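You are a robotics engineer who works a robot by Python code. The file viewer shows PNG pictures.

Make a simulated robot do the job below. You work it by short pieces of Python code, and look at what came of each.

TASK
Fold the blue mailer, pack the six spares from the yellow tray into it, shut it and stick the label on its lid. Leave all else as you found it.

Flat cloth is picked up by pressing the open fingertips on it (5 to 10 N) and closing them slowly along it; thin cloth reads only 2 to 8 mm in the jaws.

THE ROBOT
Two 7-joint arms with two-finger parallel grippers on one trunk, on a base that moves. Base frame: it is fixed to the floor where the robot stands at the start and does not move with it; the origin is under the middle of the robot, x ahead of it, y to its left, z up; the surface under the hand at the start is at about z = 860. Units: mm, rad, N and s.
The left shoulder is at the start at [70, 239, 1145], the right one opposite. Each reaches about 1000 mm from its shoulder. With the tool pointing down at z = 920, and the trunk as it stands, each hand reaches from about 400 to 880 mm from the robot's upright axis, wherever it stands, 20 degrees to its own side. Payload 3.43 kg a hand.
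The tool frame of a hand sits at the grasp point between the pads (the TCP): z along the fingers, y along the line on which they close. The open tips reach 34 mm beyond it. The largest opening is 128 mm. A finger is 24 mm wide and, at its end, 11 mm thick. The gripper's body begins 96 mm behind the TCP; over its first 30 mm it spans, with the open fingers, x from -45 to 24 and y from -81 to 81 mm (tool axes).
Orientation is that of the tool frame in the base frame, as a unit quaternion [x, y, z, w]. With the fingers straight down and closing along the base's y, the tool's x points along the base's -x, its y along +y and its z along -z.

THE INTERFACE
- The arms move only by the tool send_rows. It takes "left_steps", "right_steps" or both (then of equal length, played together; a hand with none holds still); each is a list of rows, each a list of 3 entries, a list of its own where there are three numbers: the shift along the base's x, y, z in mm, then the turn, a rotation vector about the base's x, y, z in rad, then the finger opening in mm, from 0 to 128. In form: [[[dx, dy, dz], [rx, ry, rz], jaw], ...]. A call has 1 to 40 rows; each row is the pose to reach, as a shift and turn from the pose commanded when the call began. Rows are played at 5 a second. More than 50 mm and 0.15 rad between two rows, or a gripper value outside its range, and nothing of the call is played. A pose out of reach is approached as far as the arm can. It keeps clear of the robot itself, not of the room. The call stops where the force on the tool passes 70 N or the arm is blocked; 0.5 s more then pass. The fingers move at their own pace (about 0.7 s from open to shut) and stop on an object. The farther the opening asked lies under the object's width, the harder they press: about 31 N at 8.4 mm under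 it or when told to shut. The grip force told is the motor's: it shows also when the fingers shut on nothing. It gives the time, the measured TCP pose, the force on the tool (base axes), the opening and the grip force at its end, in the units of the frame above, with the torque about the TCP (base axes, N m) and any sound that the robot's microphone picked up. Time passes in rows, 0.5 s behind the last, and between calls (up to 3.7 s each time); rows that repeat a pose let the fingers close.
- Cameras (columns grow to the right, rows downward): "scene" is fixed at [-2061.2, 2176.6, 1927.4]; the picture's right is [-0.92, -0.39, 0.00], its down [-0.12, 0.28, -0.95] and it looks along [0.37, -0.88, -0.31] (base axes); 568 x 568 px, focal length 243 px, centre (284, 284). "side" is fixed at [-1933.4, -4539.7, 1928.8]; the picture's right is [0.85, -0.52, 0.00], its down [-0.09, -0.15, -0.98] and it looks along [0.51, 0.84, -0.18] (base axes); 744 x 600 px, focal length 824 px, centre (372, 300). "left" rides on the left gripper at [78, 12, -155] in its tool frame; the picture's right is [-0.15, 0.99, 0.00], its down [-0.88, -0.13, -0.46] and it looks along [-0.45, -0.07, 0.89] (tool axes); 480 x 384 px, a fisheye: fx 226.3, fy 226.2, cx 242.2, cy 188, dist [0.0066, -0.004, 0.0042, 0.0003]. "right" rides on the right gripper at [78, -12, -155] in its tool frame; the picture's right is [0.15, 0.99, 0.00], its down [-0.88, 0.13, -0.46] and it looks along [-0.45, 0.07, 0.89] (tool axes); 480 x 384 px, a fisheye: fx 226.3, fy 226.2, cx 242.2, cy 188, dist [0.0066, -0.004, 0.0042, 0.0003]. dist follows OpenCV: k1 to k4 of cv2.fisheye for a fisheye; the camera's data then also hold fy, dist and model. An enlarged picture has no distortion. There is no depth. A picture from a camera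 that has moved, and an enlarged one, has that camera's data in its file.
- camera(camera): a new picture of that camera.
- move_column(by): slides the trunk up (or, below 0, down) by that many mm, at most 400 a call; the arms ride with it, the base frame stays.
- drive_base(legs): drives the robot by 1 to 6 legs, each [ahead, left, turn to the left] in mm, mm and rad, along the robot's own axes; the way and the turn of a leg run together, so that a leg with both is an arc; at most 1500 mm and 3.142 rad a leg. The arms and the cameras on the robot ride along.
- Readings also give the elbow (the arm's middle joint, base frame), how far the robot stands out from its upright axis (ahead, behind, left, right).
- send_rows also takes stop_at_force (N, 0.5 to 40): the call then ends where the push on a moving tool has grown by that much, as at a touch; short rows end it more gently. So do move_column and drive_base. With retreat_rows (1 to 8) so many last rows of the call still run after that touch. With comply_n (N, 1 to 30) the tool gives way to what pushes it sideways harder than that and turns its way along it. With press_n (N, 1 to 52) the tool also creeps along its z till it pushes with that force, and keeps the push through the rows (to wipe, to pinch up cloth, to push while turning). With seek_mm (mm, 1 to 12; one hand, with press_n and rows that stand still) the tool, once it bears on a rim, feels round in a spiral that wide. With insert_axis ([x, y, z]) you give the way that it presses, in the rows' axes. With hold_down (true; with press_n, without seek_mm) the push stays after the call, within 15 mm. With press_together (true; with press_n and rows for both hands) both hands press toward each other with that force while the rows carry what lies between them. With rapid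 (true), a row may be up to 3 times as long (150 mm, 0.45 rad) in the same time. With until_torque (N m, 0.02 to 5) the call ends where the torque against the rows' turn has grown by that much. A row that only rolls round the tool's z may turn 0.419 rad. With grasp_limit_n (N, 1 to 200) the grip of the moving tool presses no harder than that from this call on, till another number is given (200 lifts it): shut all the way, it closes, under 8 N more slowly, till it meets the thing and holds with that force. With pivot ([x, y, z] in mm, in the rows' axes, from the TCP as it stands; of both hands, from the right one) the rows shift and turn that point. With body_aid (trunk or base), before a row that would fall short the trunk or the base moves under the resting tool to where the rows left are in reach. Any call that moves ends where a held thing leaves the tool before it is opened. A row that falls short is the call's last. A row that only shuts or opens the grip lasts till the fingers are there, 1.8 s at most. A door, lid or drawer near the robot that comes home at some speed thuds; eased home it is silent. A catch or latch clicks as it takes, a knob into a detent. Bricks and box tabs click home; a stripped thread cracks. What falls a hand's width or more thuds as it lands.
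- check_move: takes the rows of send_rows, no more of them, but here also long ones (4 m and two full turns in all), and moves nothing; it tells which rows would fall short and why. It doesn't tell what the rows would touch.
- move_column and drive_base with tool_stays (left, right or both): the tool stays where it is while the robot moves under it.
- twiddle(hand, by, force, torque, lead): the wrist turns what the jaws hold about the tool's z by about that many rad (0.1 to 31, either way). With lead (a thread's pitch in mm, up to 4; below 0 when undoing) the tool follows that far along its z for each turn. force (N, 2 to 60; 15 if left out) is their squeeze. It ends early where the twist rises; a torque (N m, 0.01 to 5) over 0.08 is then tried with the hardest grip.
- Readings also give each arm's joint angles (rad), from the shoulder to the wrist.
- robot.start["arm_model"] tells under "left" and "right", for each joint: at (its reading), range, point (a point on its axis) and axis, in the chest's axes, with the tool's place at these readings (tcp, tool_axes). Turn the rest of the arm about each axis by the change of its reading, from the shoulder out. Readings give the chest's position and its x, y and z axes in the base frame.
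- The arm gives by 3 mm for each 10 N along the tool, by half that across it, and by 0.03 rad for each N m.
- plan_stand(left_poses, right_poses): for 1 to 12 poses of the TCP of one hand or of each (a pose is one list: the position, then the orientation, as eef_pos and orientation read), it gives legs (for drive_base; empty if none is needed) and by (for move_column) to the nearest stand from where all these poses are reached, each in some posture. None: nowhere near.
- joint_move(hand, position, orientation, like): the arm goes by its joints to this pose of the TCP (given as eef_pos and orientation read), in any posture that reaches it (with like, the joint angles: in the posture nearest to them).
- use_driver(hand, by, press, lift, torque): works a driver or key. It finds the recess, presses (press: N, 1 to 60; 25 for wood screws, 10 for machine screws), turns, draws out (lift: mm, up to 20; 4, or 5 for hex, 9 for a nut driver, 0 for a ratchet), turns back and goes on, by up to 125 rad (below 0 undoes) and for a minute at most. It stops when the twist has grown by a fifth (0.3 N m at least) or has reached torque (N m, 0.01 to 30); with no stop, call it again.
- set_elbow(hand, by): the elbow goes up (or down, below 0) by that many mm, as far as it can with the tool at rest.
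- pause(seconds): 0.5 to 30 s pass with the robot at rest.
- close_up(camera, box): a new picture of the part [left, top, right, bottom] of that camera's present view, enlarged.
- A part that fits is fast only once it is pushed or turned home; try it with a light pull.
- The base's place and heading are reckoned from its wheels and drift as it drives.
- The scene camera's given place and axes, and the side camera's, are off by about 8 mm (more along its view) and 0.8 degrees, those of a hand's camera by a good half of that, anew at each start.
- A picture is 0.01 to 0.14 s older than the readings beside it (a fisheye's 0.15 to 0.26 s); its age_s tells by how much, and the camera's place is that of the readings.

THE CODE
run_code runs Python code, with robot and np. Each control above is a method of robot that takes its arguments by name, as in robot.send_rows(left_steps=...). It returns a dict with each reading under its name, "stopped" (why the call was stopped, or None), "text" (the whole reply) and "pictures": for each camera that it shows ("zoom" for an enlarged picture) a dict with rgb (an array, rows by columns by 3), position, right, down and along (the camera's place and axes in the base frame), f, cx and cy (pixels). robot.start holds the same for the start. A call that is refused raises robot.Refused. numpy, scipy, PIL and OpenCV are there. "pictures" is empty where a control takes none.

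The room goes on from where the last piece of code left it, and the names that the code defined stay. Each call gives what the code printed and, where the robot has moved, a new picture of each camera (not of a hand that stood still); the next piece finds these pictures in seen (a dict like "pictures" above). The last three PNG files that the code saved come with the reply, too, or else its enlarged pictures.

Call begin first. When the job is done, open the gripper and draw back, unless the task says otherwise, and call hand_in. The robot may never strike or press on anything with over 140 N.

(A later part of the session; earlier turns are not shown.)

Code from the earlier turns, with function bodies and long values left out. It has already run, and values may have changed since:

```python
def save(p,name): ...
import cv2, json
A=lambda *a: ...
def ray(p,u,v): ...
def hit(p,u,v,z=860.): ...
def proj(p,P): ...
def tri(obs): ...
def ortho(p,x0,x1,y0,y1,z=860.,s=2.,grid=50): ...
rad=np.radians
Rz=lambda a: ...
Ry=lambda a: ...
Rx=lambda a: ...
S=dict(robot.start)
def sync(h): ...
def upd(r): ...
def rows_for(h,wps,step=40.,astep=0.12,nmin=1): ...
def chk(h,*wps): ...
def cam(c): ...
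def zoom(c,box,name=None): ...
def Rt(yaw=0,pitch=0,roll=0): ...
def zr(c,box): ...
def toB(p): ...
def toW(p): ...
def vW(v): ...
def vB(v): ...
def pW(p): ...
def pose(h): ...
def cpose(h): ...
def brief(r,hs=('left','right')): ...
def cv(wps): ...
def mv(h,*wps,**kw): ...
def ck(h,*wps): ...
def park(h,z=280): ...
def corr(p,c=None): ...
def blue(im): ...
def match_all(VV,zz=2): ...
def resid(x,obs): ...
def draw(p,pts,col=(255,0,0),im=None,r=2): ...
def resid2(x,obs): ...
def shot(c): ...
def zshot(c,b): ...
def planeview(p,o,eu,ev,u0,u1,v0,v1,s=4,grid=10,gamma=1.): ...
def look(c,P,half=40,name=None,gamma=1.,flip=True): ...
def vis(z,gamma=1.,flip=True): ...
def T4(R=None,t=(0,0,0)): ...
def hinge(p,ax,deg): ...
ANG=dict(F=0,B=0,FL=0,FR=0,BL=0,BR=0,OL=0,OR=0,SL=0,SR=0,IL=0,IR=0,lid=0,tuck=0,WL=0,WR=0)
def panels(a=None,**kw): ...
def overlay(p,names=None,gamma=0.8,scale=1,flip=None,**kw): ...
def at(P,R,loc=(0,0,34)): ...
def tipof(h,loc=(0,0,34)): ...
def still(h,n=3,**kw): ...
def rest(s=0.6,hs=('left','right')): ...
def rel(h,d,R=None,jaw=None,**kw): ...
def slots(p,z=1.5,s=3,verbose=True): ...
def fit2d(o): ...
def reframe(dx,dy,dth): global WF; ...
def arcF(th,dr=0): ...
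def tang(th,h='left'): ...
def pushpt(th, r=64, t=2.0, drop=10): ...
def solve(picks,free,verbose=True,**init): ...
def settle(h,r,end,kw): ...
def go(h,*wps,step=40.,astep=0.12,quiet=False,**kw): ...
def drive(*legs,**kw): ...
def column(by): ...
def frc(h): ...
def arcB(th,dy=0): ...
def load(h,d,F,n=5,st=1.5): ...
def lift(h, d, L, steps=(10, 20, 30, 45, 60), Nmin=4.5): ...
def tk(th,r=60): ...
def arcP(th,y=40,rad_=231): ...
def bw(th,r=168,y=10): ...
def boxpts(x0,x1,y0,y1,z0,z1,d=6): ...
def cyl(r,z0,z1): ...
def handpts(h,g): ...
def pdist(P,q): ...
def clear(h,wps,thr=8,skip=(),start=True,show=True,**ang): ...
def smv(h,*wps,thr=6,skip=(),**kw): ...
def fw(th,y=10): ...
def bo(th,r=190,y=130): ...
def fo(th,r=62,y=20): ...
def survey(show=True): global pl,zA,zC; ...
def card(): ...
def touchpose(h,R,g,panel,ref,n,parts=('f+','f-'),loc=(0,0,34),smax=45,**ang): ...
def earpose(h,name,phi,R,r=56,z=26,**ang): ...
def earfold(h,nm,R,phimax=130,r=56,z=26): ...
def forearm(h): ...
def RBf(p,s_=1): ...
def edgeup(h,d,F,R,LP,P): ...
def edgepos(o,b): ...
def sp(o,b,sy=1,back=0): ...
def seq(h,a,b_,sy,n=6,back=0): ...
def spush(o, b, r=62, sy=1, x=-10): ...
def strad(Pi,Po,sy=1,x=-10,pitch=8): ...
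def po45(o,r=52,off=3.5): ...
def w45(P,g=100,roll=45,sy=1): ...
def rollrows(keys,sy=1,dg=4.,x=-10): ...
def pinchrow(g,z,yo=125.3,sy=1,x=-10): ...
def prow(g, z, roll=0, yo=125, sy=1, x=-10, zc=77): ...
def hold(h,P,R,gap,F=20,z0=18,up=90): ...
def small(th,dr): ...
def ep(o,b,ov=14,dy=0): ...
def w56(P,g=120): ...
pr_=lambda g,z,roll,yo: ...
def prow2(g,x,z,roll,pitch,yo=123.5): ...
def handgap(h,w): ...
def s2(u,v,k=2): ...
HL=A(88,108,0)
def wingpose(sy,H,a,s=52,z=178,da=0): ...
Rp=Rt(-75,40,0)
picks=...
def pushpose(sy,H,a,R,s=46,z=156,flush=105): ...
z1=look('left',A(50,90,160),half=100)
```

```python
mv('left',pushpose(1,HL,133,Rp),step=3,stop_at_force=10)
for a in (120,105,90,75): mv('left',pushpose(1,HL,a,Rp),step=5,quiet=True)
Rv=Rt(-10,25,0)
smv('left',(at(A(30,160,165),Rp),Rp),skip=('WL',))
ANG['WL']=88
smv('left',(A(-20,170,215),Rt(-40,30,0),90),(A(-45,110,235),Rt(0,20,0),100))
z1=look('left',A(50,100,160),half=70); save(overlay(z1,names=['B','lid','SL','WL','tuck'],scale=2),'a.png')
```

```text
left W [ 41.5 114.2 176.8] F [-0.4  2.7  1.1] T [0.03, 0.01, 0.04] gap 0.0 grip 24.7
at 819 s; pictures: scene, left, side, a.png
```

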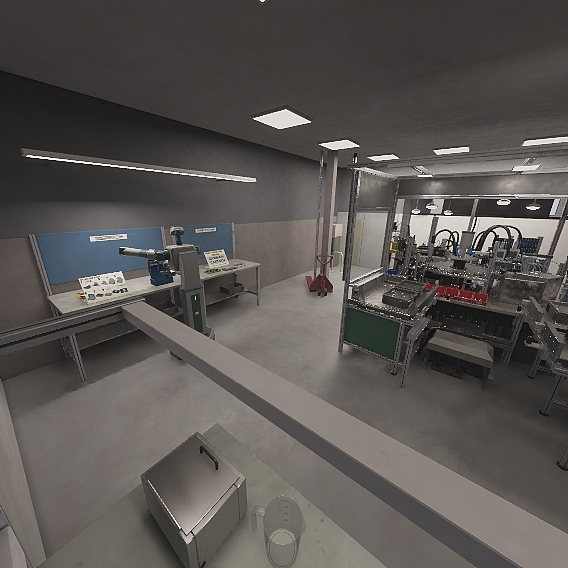

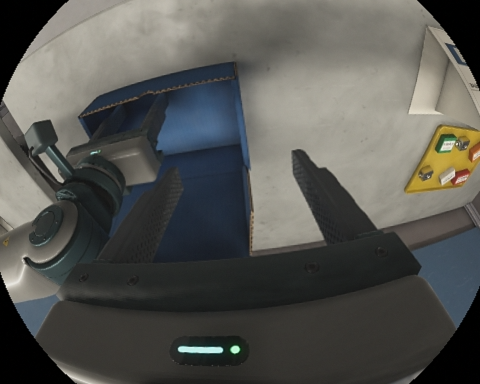

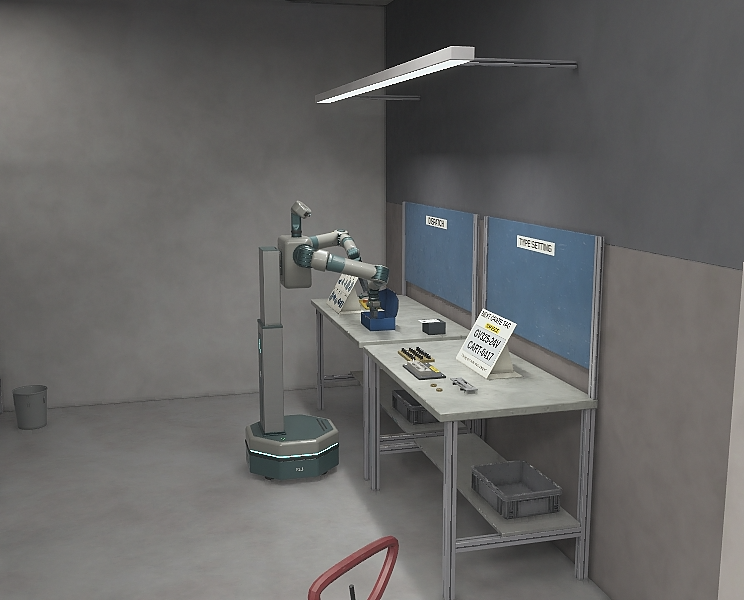

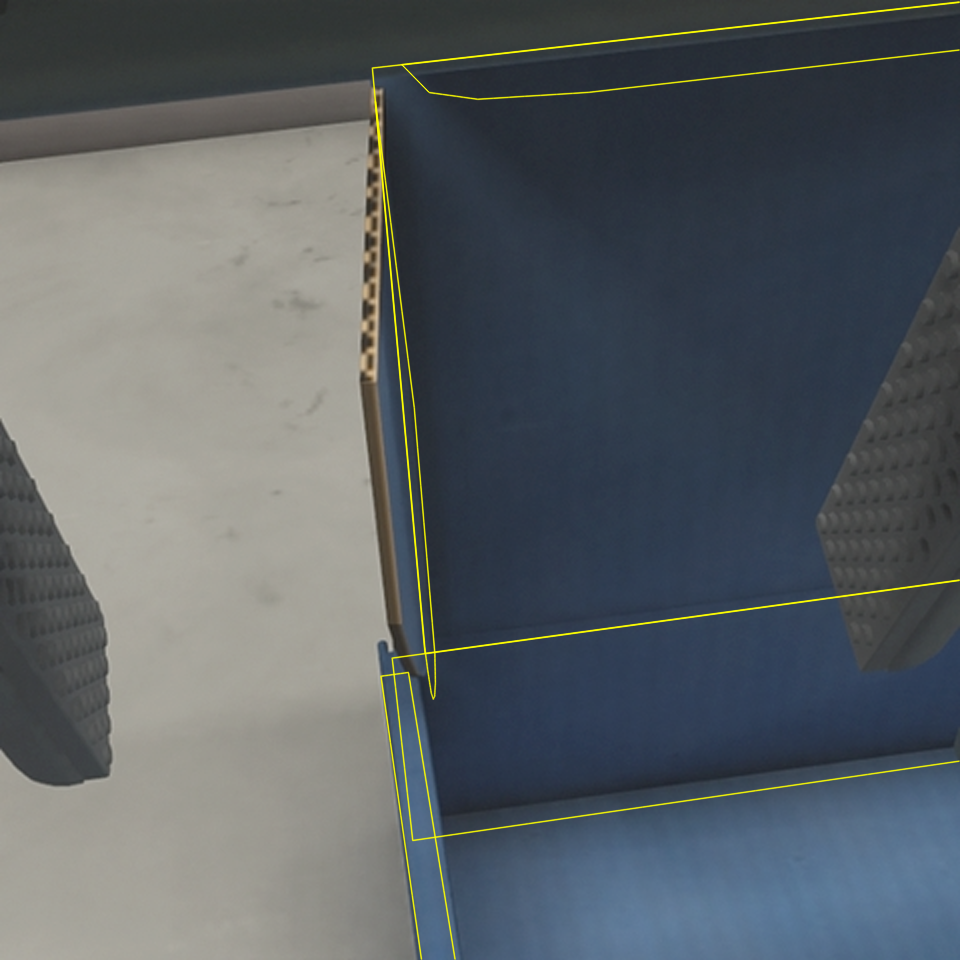

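```python
f2=lambda u,v: s2(959-u,959-v)
picks=[(z1,*f2(368,381),'WL',7),(z1,*f2(394,624),'WL',6),(z1,*f2(378,91),'WL',8),(z1,*f2(383,645),'OL',2)]
o=solve(picks,['dx','dy','WL','lid'])
```

```text
{'dx': 6.3, 'dy': -1.5, 'WL': 80.8, 'lid': 0.1} res [ 0.2 -0.3 -0.2 -2.1 -0.3  4.   0.6 -0.1]
at 819 s; pictures: none, as the robot has not moved
```

```python
reframe(5,-2,-0.2); card(); sync('left')
print(pose('right')[0])
HL=A(83,110,0); ANG['WL']=81; ANG['lid']=0.1
smv('left',(A(-20,170,215),Rt(-40,30,0),0),(at(A(28,160,160),Rp),Rp))
mv('left',pushpose(1,HL,75,Rp),step=8,quiet=True)
for a in (90,105,120,133,144):
    r=mv('left',pushpose(1,HL,a,Rp),step=5,stop_at_force=10)
    if r['stopped']: break
z2=look('left',A(50,90,160),half=100); save(overlay(z2,names=['F','B','lid','SL','SR','WL','WR','tuck'],scale=2,WL=140),'b.png')
for a in (130,115,100,85,72): mv('left',pushpose(1,HL,a,Rp),step=5,quiet=True)
smv('left',(at(A(28,160,165),Rp),Rp),skip=('WL',))
ANG['WL']=88
smv('left',(A(-25,170,215),Rt(-40,30,0),90),(A(-50,112,235),Rt(0,20,0),100))
z1=look('left',A(50,100,160),half=70); save(overlay(z1,names=['B','lid','SL','WL','tuck'],scale=2),'a.png')
```

```text
frame [ 717.  -193.1  860. ] -16.35
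[-40.1 -44.1  36.4]
left W [ 27.  143.  173.3] F [ 0.4  1.9 -0.9] T [0.04, 0.02, -0.01] gap 0.1 grip 24.7
left W [ 27.4 130.  172.7] F [-1.2  1.2 -0.7] T [0.0, 0.03, -0.01] gap 0.1 grip 24.2
left W [ 30.6 121.1 174.6] F [ 0.2  2.2 -0.3] T [0.06, 0.02, -0.01] gap 0.1 grip 24.3
left W [ 35.7 114.7 175.6] F [-0.1  4.1 -2.1] T [0.08, 0.02, 0.04] gap 0.1 grip 24.6
left W [ 42.  109.3 174.4] F [ 0.4  4.  -0.3] T [0.05, 0.01, 0.05] gap 0.1 grip 24.7
at 838 s; pictures: scene, side, b.png, a.png
```

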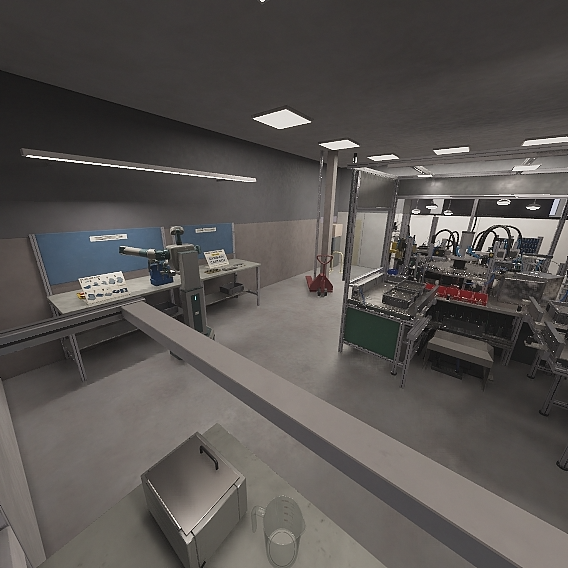

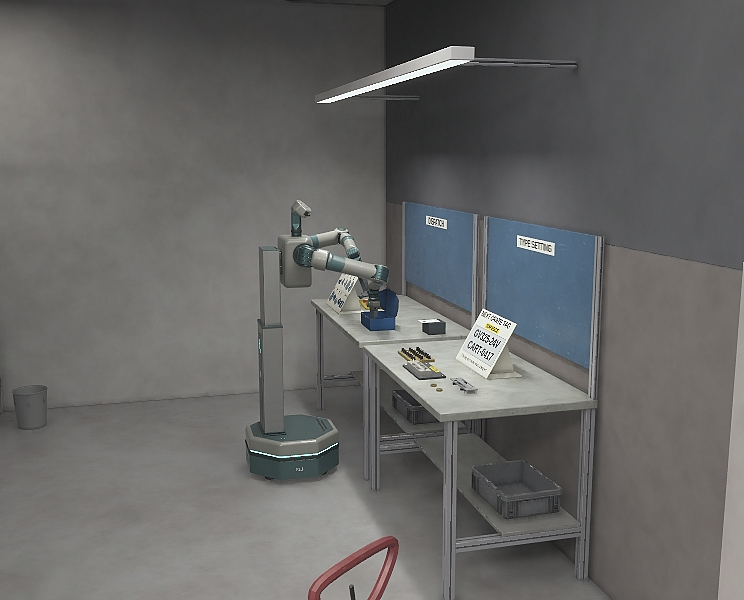

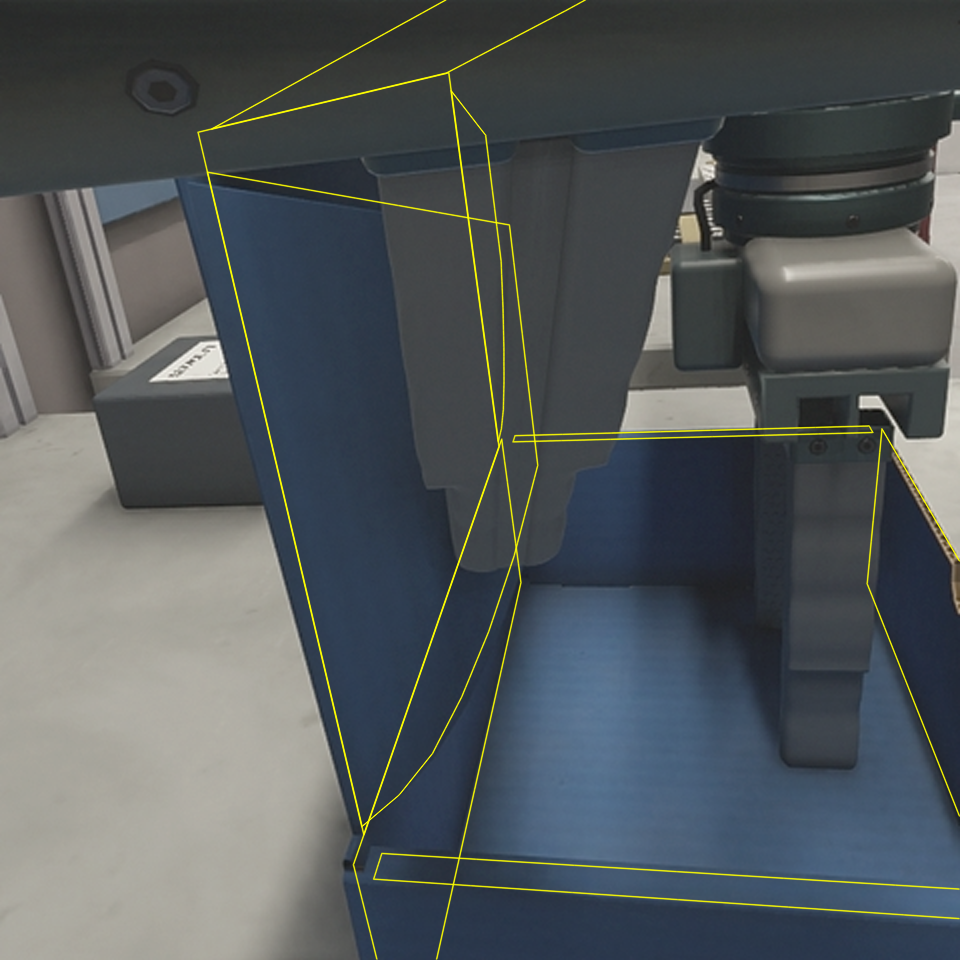

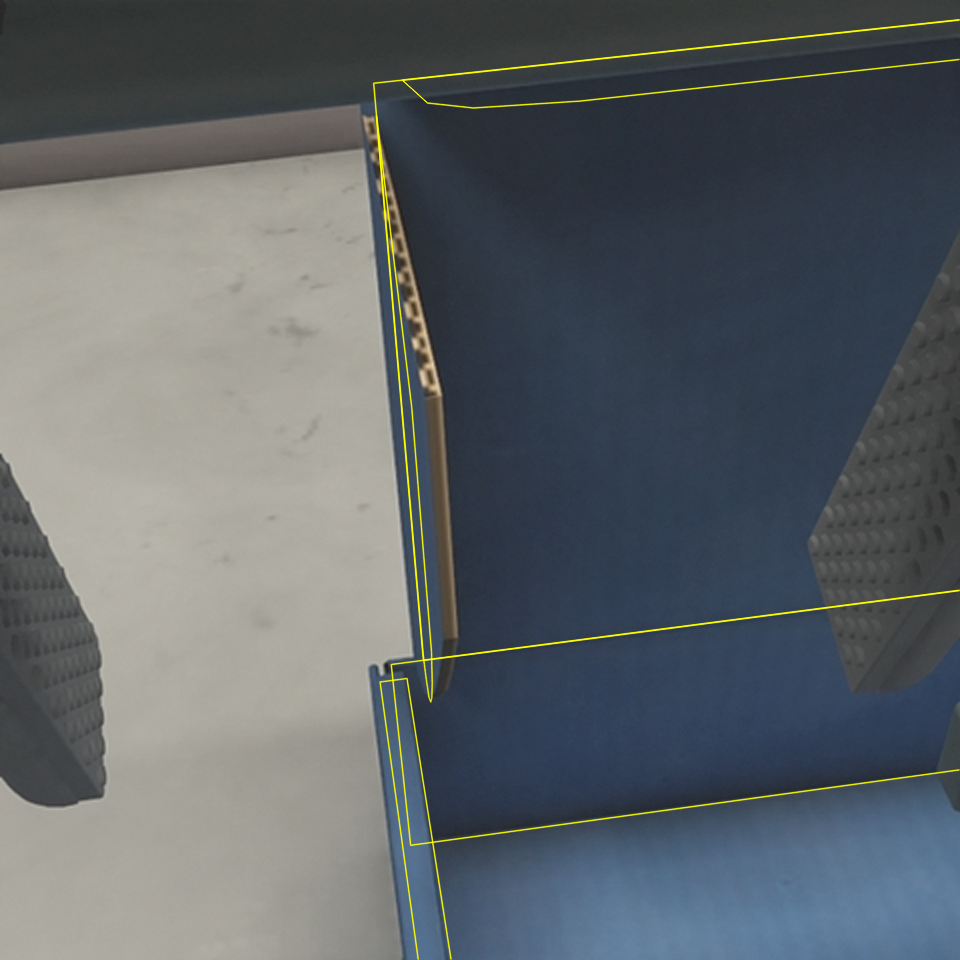

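```python
picks=[(z1,*f2(433,396),'WL',7),(z1,*f2(450,638),'WL',6),(z1,*f2(369,118),'WL',8),(z1,*f2(374,668),'OL',2)]
o=solve(picks,['dx','dy','WL','lid']); ANG['WL']=o['WL']
sync('right')
rel('right',[0,0,10],step=4,quiet=True)
smv('right',(A(-42,-55,140),Rt(0,0,0)),(A(-42,-170,200),Rt(-20,0,0),50))
smv('right',(A(-10,-190,280),Rt(-70,0,0),50),(A(83,-163,268),Rt(-90,0,0),50))
print(pose('right')[0], S['right joint angles'] if 'right joint angles' in S else [k for k in S])
```

```text
{'dx': 1.0, 'dy': 1.2, 'WL': 92.5, 'lid': -0.3} res [-0.2 -0.1 -0.1 -1.9  0.1  3.2  0.5 -0. ]
[  83.9 -165.2  267.8] ['stopped', 'text', 'time', 'left_eef_pos', 'left_orientation', 'left_wrist_force', 'left_wrist_torque', 'left_finger_gap', 'left_grip_force', 'left_joint angles', 'left_elbow', 'right_eef_pos', 'right_orientation', 'right_wrist_force', 'right_wrist_torque', 'right_finger_gap', 'right_grip_force', 'right_joint angles', 'right_elbow', 'trunk travel left (down, up)', 'robot x, y, heading', 'stands out', 'chest position', 'chest axes', 'pictures', 'arm_model', "left joints allow a turn about the tool's z of", "right joints allow a turn about the tool's z of", 'right hand out of reach, approached as far as the arm can', 'stopped in row 10 (left hand)', 'left_mean force', 'right_mean force', 'stopped in row 8 (left hand)', 'left hand out of reach, approached as far as the arm can', 'stopped in row 6 (left hand)', 'left_still pressing with', 'stopped in row 12 (right hand)', 'stopped in row 13 (right hand)', 'stopped in row 8 (right hand)', 'right_still pressing with', 'stopped in row 4 (left hand)', 'stopped in row 11 (left hand)', 'stopped in row 12 (left hand)', 'stopped in row 7 (right hand)', 'stopped in row 14 (left hand)', 'stopped in row 7 (left hand)', 'stopped in row 6 (right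 hand)', 'stopped in row 9 (left hand)', 'stops so far', 'stopped in row 2 (left hand)', 'heard', 'stopped in row 9 (right hand)']
at 844 s; pictures: scene, right, side
```

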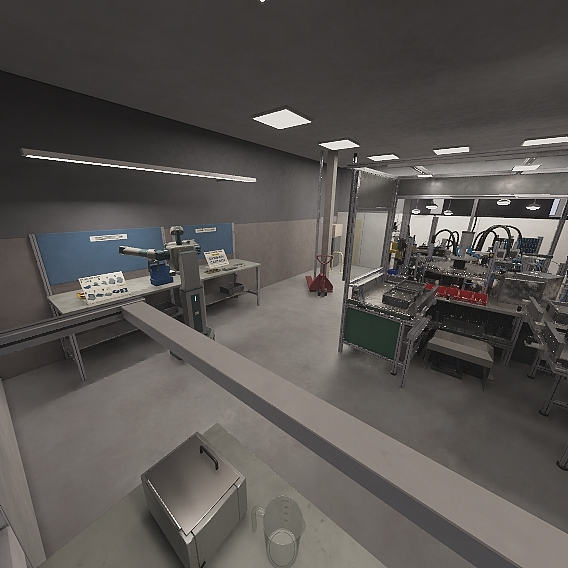

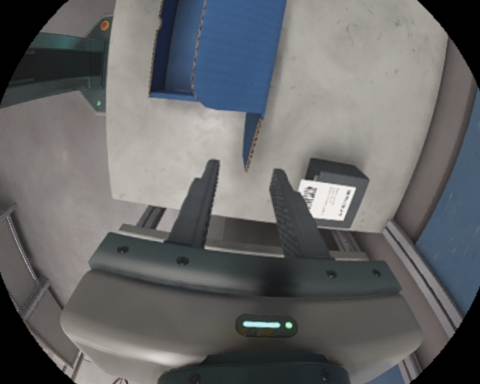

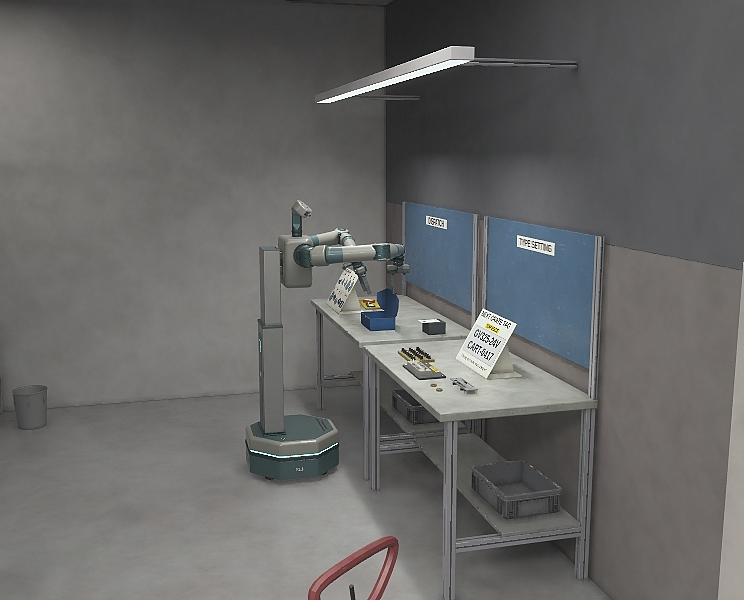

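```python
smv('left',(A(-45,45,190),Rt(0,5,0),60))
r=hold('left',A(-40,40,0),Rt(0,0,0),60,F=20,up=110)
z1=look('right',A(60,-110,200),half=90); save(overlay(z1,names=['F','B','lid','SR','WR','tuck'],scale=2,flip=False),'a.png')
zl=look('right',A(250,-255,80),half=45); save(cv2.resize(vis(zl,1,False),None,fx=2,fy=2),'b.png')
```

```text
left W [-39.4  41.3  36.5] F [-0.  -0.9 -0.4] T [-0.03, -0.02, 0.0] gap 60.3 grip 0.1
STOPPED stopped in row 9 (left hand): the force on the tool changed by as much as was asked; the commanded pose now lies on the row's line, as far along as the tool got
left W [-39.4  41.2  36.3] F [-4.4  2.2 19. ] T [0.01, 0.09, 0.02] gap 60.2 grip 0.1
at 852 s; pictures: scene, left, side, a.png, b.png
```

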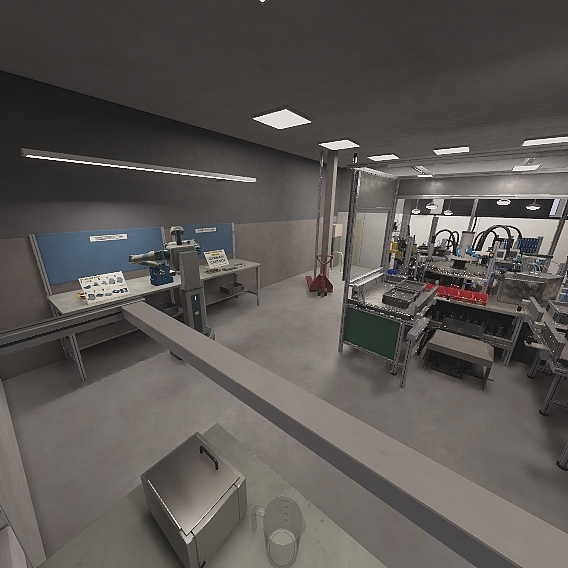

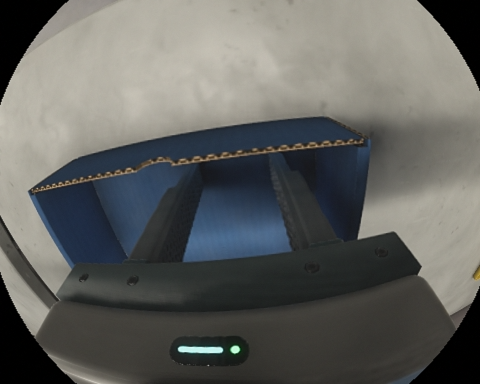

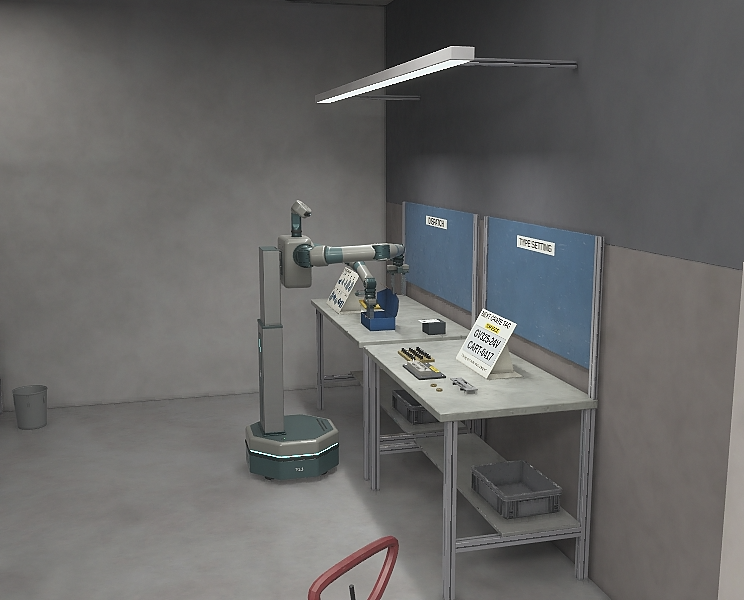

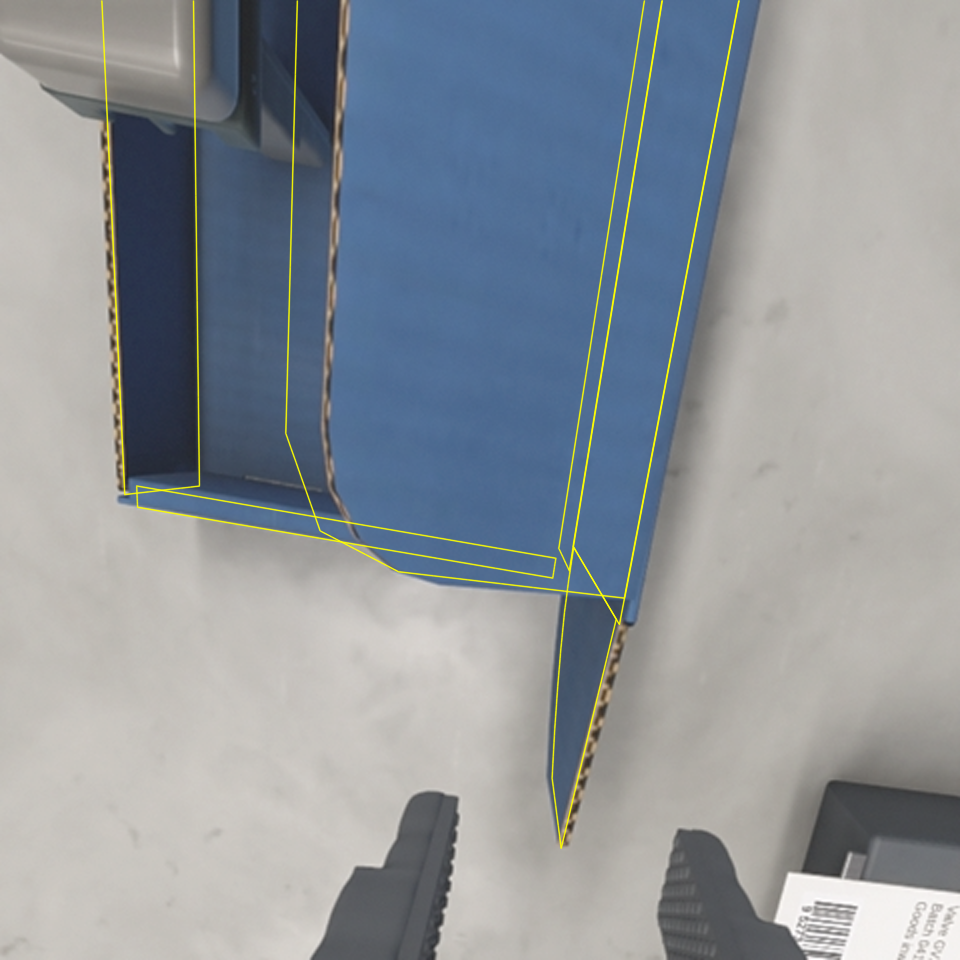

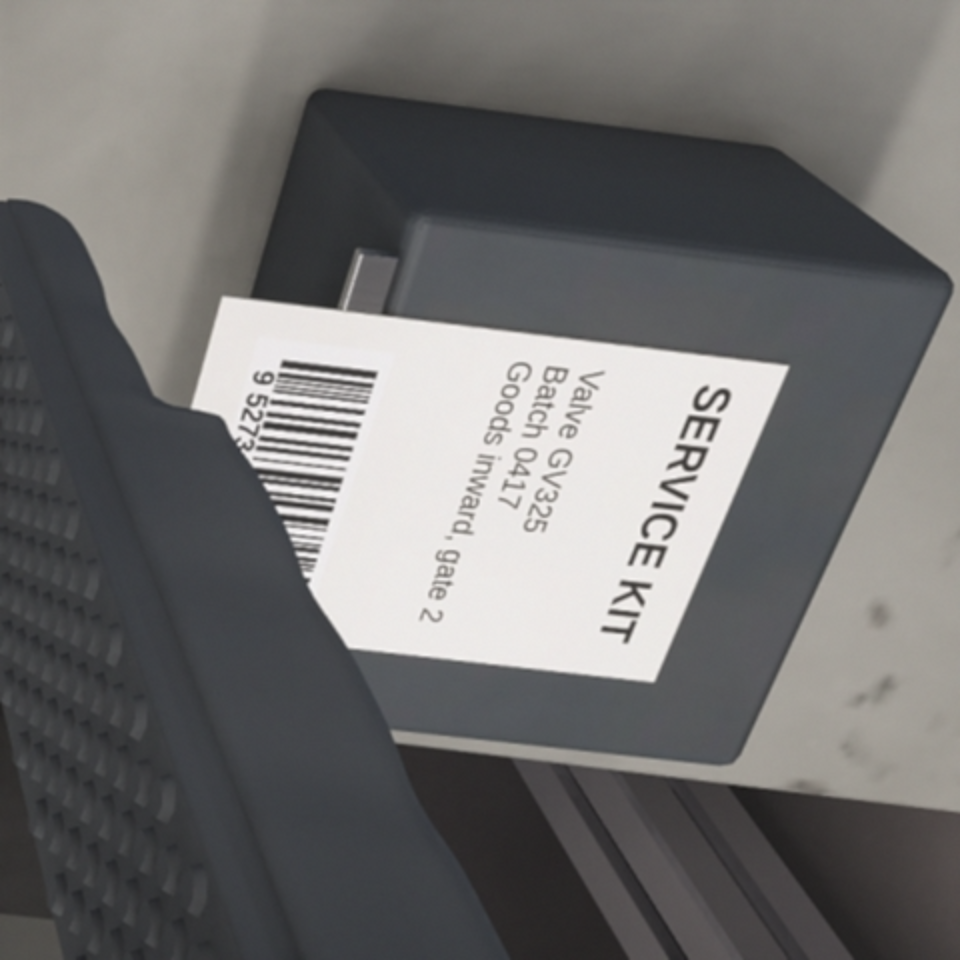

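```python
zlabel1=zl; ztuck1=z1
HR=A(83.5,-110,0)
def wingposeR(a,s=52,z=178):
    d=Rz(-a).apply([0,-1,0]); R=Rt(-90-a,0,0)
    return at(HR+d*s+A(0,0,z),R),R
p,R=wingposeR(0)
mv('right',(p+A(0,0,45),R,30),quiet=True)
mv('right',(p,R,30),step=8,stop_at_force=4)
mv('right',(None,None,6,5))
for a in (10,20,30,40,50,60,68):
    r=mv('right',wingposeR(a),astep=0.06,stop_at_force=10)
    if r['stopped']: break
```

```text
right W [  82.9 -161.   212. ] F [ 0.4  0.4 -0.6] T [-0.0, 0.04, 0.01] gap 29.5 grip 0.0
right W [  83.2 -160.8  211.8] F [0.5 0.3 0.2] T [0.01, -0.01, -0.01] gap 5.3 grip 0.1
right W [  74.8 -161.2  212.7] F [0.2 1.2 0.2] T [0.02, -0.05, 0.01] gap 5.2 grip 0.2
right W [  67.3 -159.9  212.5] F [ 0.6 -0.7 -2.1] T [-0.01, -0.08, 0.01] gap 5.7 grip 2.2
right W [  58.  -156.8  212.9] F [ 1.4 -0.6 -3.3] T [-0.03, -0.11, 0.1] gap 5.9 grip 2.2
right W [  48.8 -151.9  212.2] F [ 0.5 -3.1  0. ] T [-0.09, -0.04, 0.07] gap 5.5 grip 1.1
right W [  43.1 -144.   212.3] F [-0.1 -2.   1.8] T [-0.09, -0.02, 0.0] gap 5.5 grip 1.7
right W [  38.6 -136.1  212.1] F [ 0.1 -2.2  0. ] T [-0.1, 0.0, 0.0] gap 5.4 grip 0.9
right W [  35.7 -129.9  211.8] F [ 1.4 -1.5 -1.5] T [-0.03, -0.04, 0.04] gap 5.4 grip 1.5
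at 867 s; pictures: scene, right, side
```

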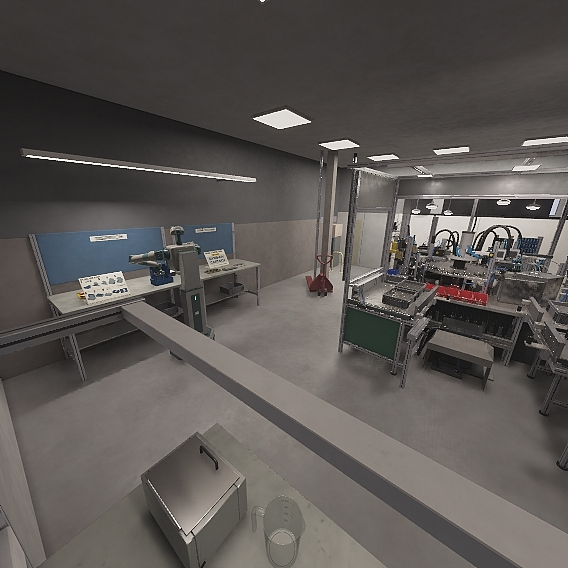

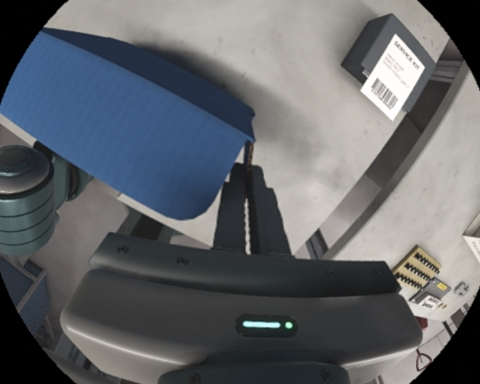

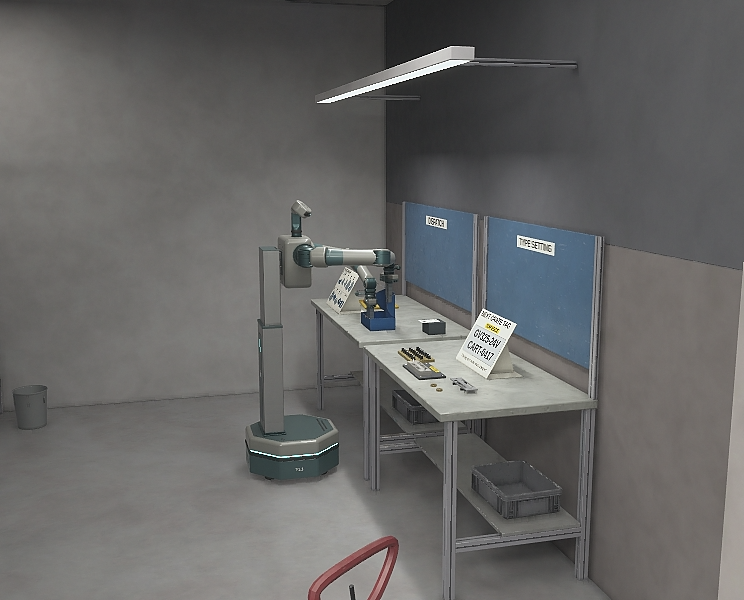

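```python
zlabel2=look('right',A(250,-255,80),half=60); ztuck2=look('right',A(50,-90,240),half=90)
for a in (58,48,40): mv('right',wingposeR(a),astep=0.08,quiet=True)
mv('right',(None,None,24,4),quiet=True)
rel('right',[0,0,50],step=12,quiet=True)
ANG['WR']=38
Rq=Rt(-105,-40,0); print(Rq.apply([0,0,1]))
smv('right',(A(55,-215,255),Rt(-120,-15,0),24),(at(A(70,-195,165),Rq),Rq,0),thr=4)
z1=look('right',A(60,-130,190),half=100); save(overlay(z1,names=['F','B','lid','SL','SR','WR','tuck'],scale=2),'a.png')
save(overlay(ztuck2,names=['lid','tuck'],scale=2,flip=False),'b.png')
```

```text
[ 0.2  0.6 -0.8]
at 874 s; pictures: scene, right, side, a.png, b.png
```

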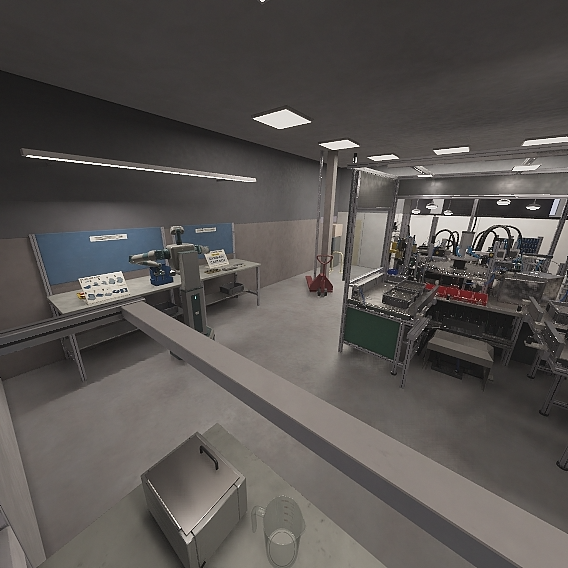

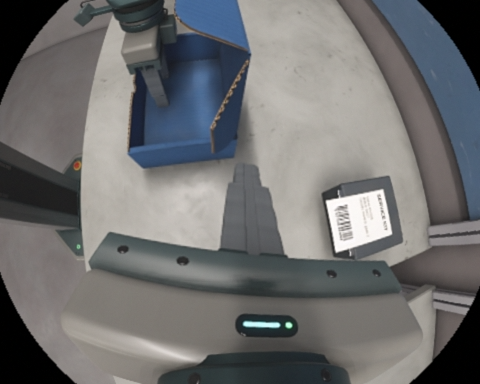

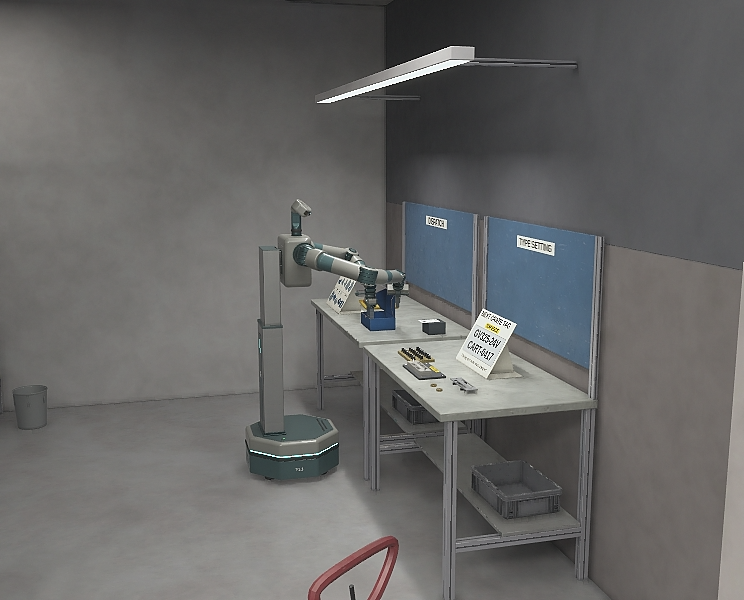

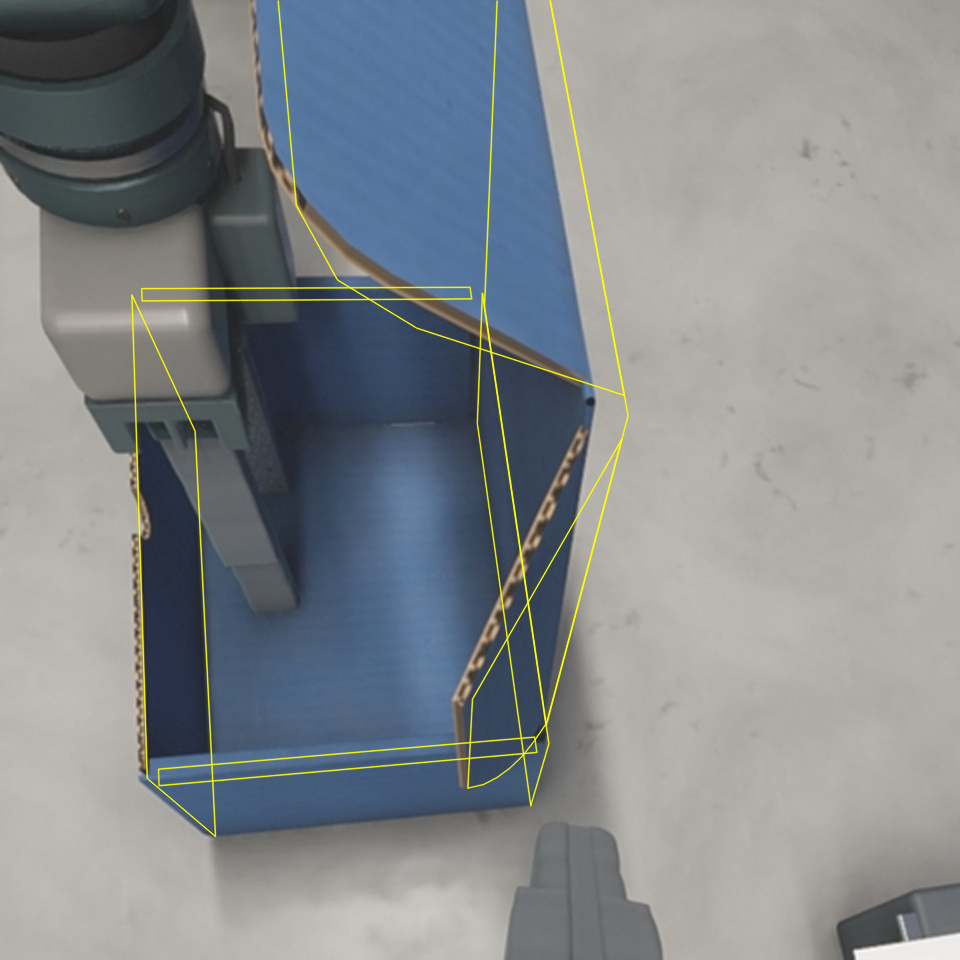

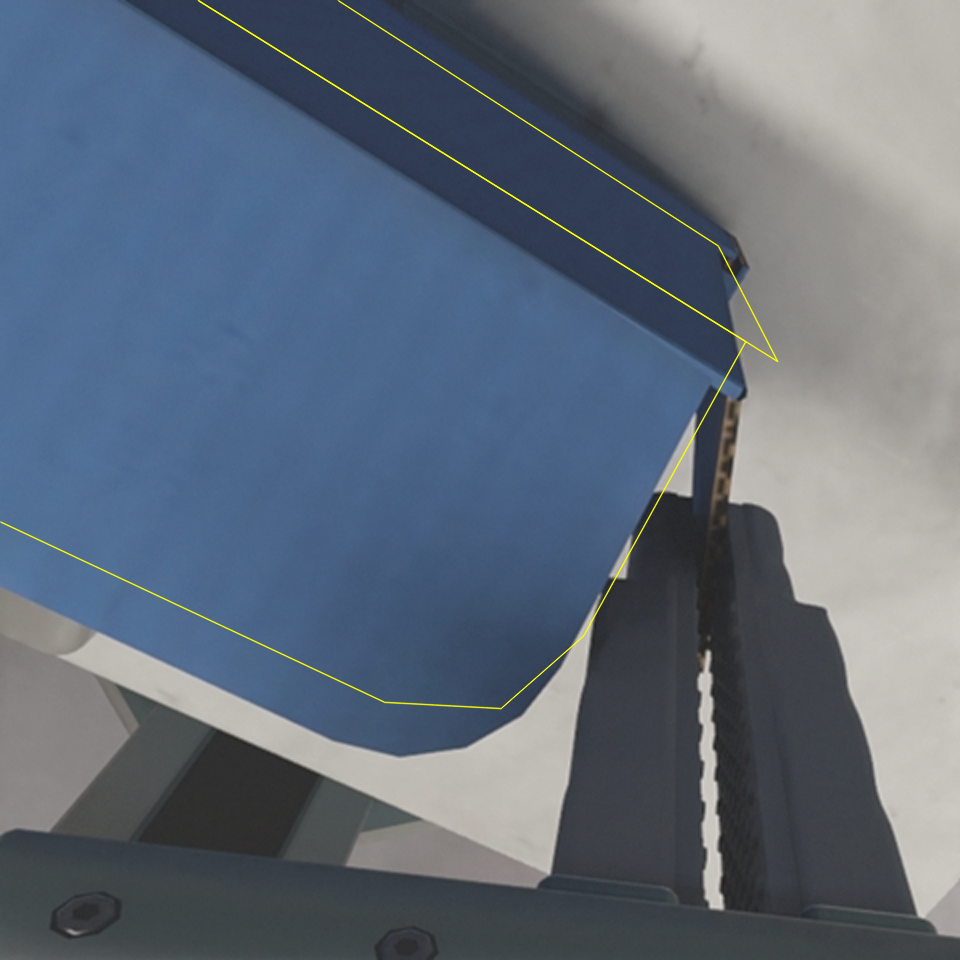

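```python
picks=[(z1,*s2(591,403),'lid',3),(z1,*s2(459,701),'WR',7),(z1,*s2(463,786),'WR',6),(z1,*s2(141,775),'OR',1),(z1,*s2(210,836),'OR',0),(z1,*s2(302,208),'tuck',2),(z1,*s2(265,135),'tuck',3)]
o=solve(picks,['dx','dy','lid','tuck','WR'])
def pushposeR(a,H,s=46,z=156):
    d=Rz(-a).apply([0,-1,0]); n=Rz(-a).apply([1,0,0])
    P=H+d*s+n*(1.5+11*abs(np.sin(rad(a-105))))+A(0,0,z)
    return at(P,Rq,loc=(12,0,34)),Rq
HR=A(81,-109,0)
mv('right',pushposeR(20,HR),step=8,stop_at_force=5)
for a in (40,55,70,85,100,115,125,134):
    r=mv('right',pushposeR(a,HR),step=5,stop_at_force=10)
    if r['stopped']: break
z2=look('right',A(50,-90,190),half=100); save(overlay(z2,names=['F','B','lid','SL','SR','WR','tuck'],scale=2,WR=132),'b.png')
```

```text
{'dx': 11.9, 'dy': -3.0, 'lid': 7.8, 'tuck': 51.1, 'WR': 41.3} res [-41.  -45.8  -8.8   7.2   2.5   5.   19.4   7.7  14.3   5.1   4.6   6.2   1.5  -3. ]
right W [  69.8 -187.1  173.5] F [ 0.1 -0.1  0.5] T [0.0, 0.02, 0.01] gap 0.0 grip 24.3
right W [  53.4 -182.9  175. ] F [-0.   0.1  0.2] T [0.0, -0.04, -0.06] gap 0.0 grip 24.1
right W [  40.5 -172.9  174.9] F [ 2.3 -0.5 -1.6] T [-0.05, -0.01, -0.05] gap 0.0 grip 24.1
right W [  33.1 -161.   175.2] F [ 1.7 -1.2 -2.5] T [-0.12, -0.01, -0.03] gap 0.0 grip 24.0
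right W [  29.7 -146.2  177.4] F [ 1.4 -1.7 -1.5] T [-0.11, -0.03, -0.05] gap 0.0 grip 24.0
right W [  26.9 -130.8  176.2] F [ 0.5 -1.8  0. ] T [-0.04, -0.01, 0.04] gap 0.0 grip 24.0
right W [  29.6 -122.1  175.9] F [-1.3 -2.6 -0.3] T [-0.03, 0.0, 0.0] gap 0.0 grip 24.5
right W [  31.7 -117.6  175.2] F [-0.6 -2.4  1.4] T [-0.03, 0.03, -0.04] gap 0.0 grip 23.9
right W [  34.2 -112.1  175. ] F [-0.6 -3.4  0.8] T [-0.03, 0.02, -0.05] gap 0.0 grip 23.9
at 886 s; pictures: scene, right, side, b.png
```

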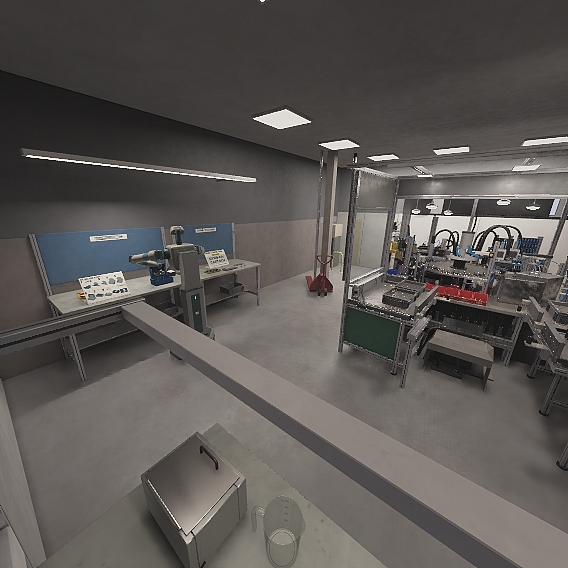

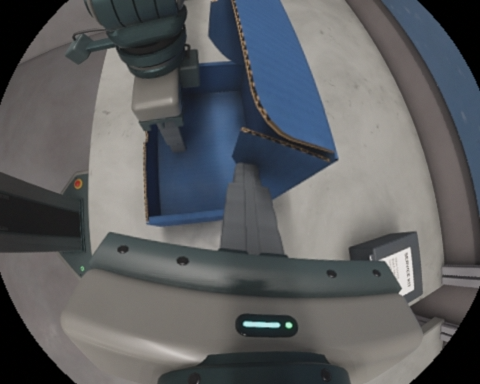

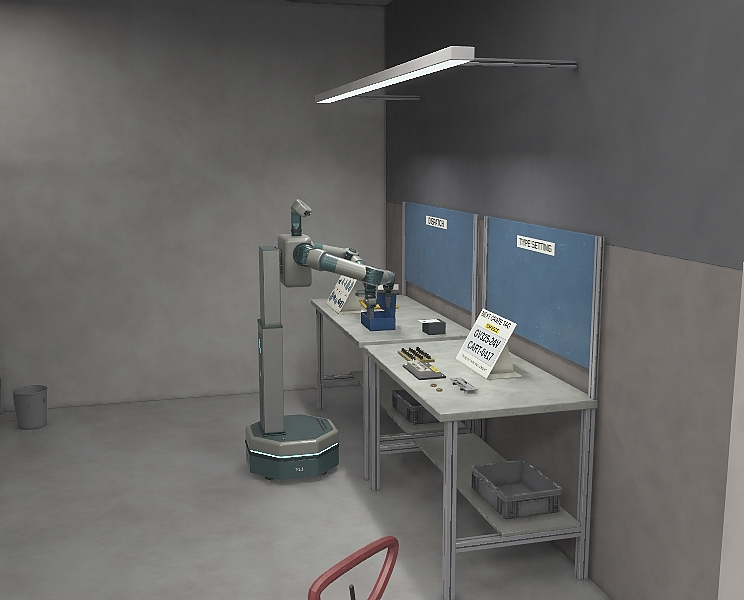

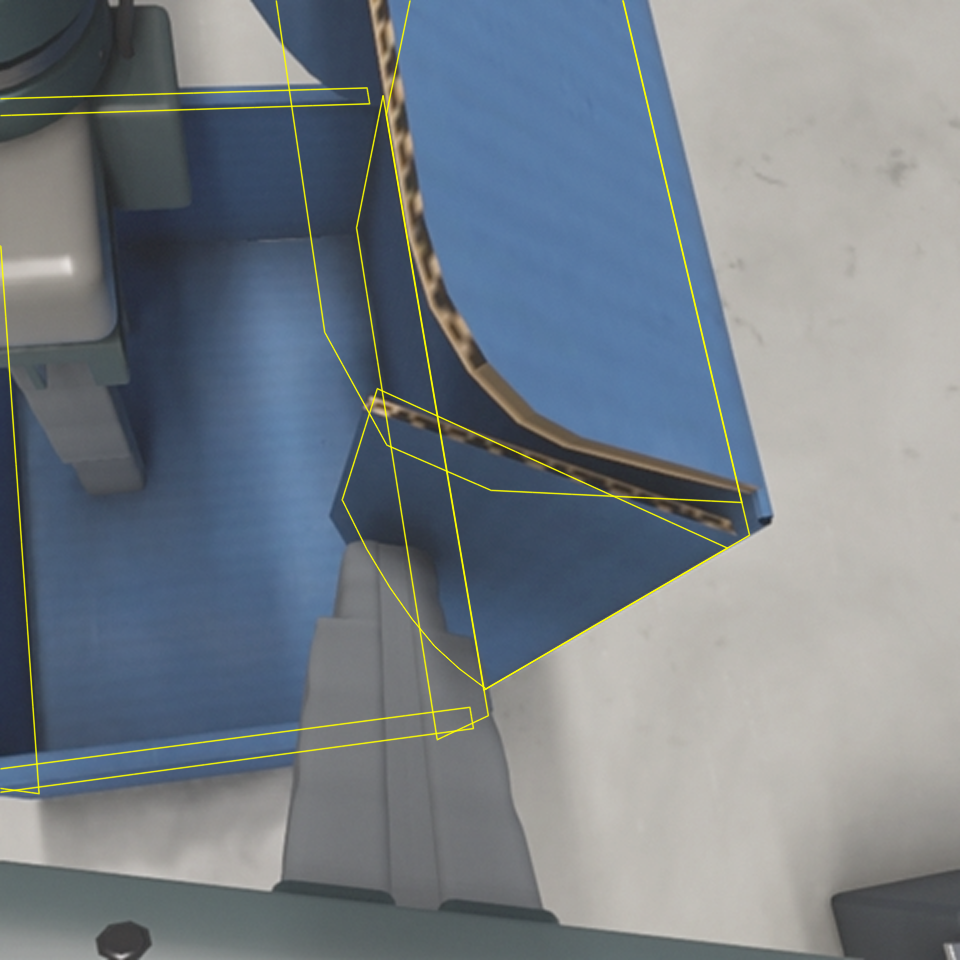

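```python
ANG['tuck']=53
picks=[(z2,*s2(767,521),'lid',1),(z2,*s2(372,402),'WR',7),(z2,*s2(334,514),'WR',6),(z2,*s2(432,305),'tuck',3),(z2,*s2(733,525),'WR',8)]
o=solve(picks,['dy','lid','tuck','WR'],WR=125)
mv('right',pushposeR(146,HR),step=3,stop_at_force=10)
z2=look('right',A(50,-90,190),half=100); save(overlay(z2,names=['F','B','lid','SL','SR','WR','tuck'],scale=2,WR=136),'b.png')
for a in (132,117,102,87,72): mv('right',pushposeR(a,HR),step=5,quiet=True)
z1=look('right',A(50,-100,190),half=100); save(overlay(z1,names=['F','B','lid','SL','SR','WR','tuck'],scale=2,WR=90),'a.png')
```

```text
{'dy': 0.6, 'lid': -1.8, 'tuck': 65.3, 'WR': 125.9} res [  5.3   3.8   4.6   2.7   1.5   0.9 -12.  -12.9  10.1   8.4]
right W [  39.3 -105.9  175.3] F [-0.9 -4.7  0.9] T [-0.1, -0.01, -0.1] gap 0.0 grip 23.9
at 892 s; pictures: scene, right, side, b.png, a.png
```

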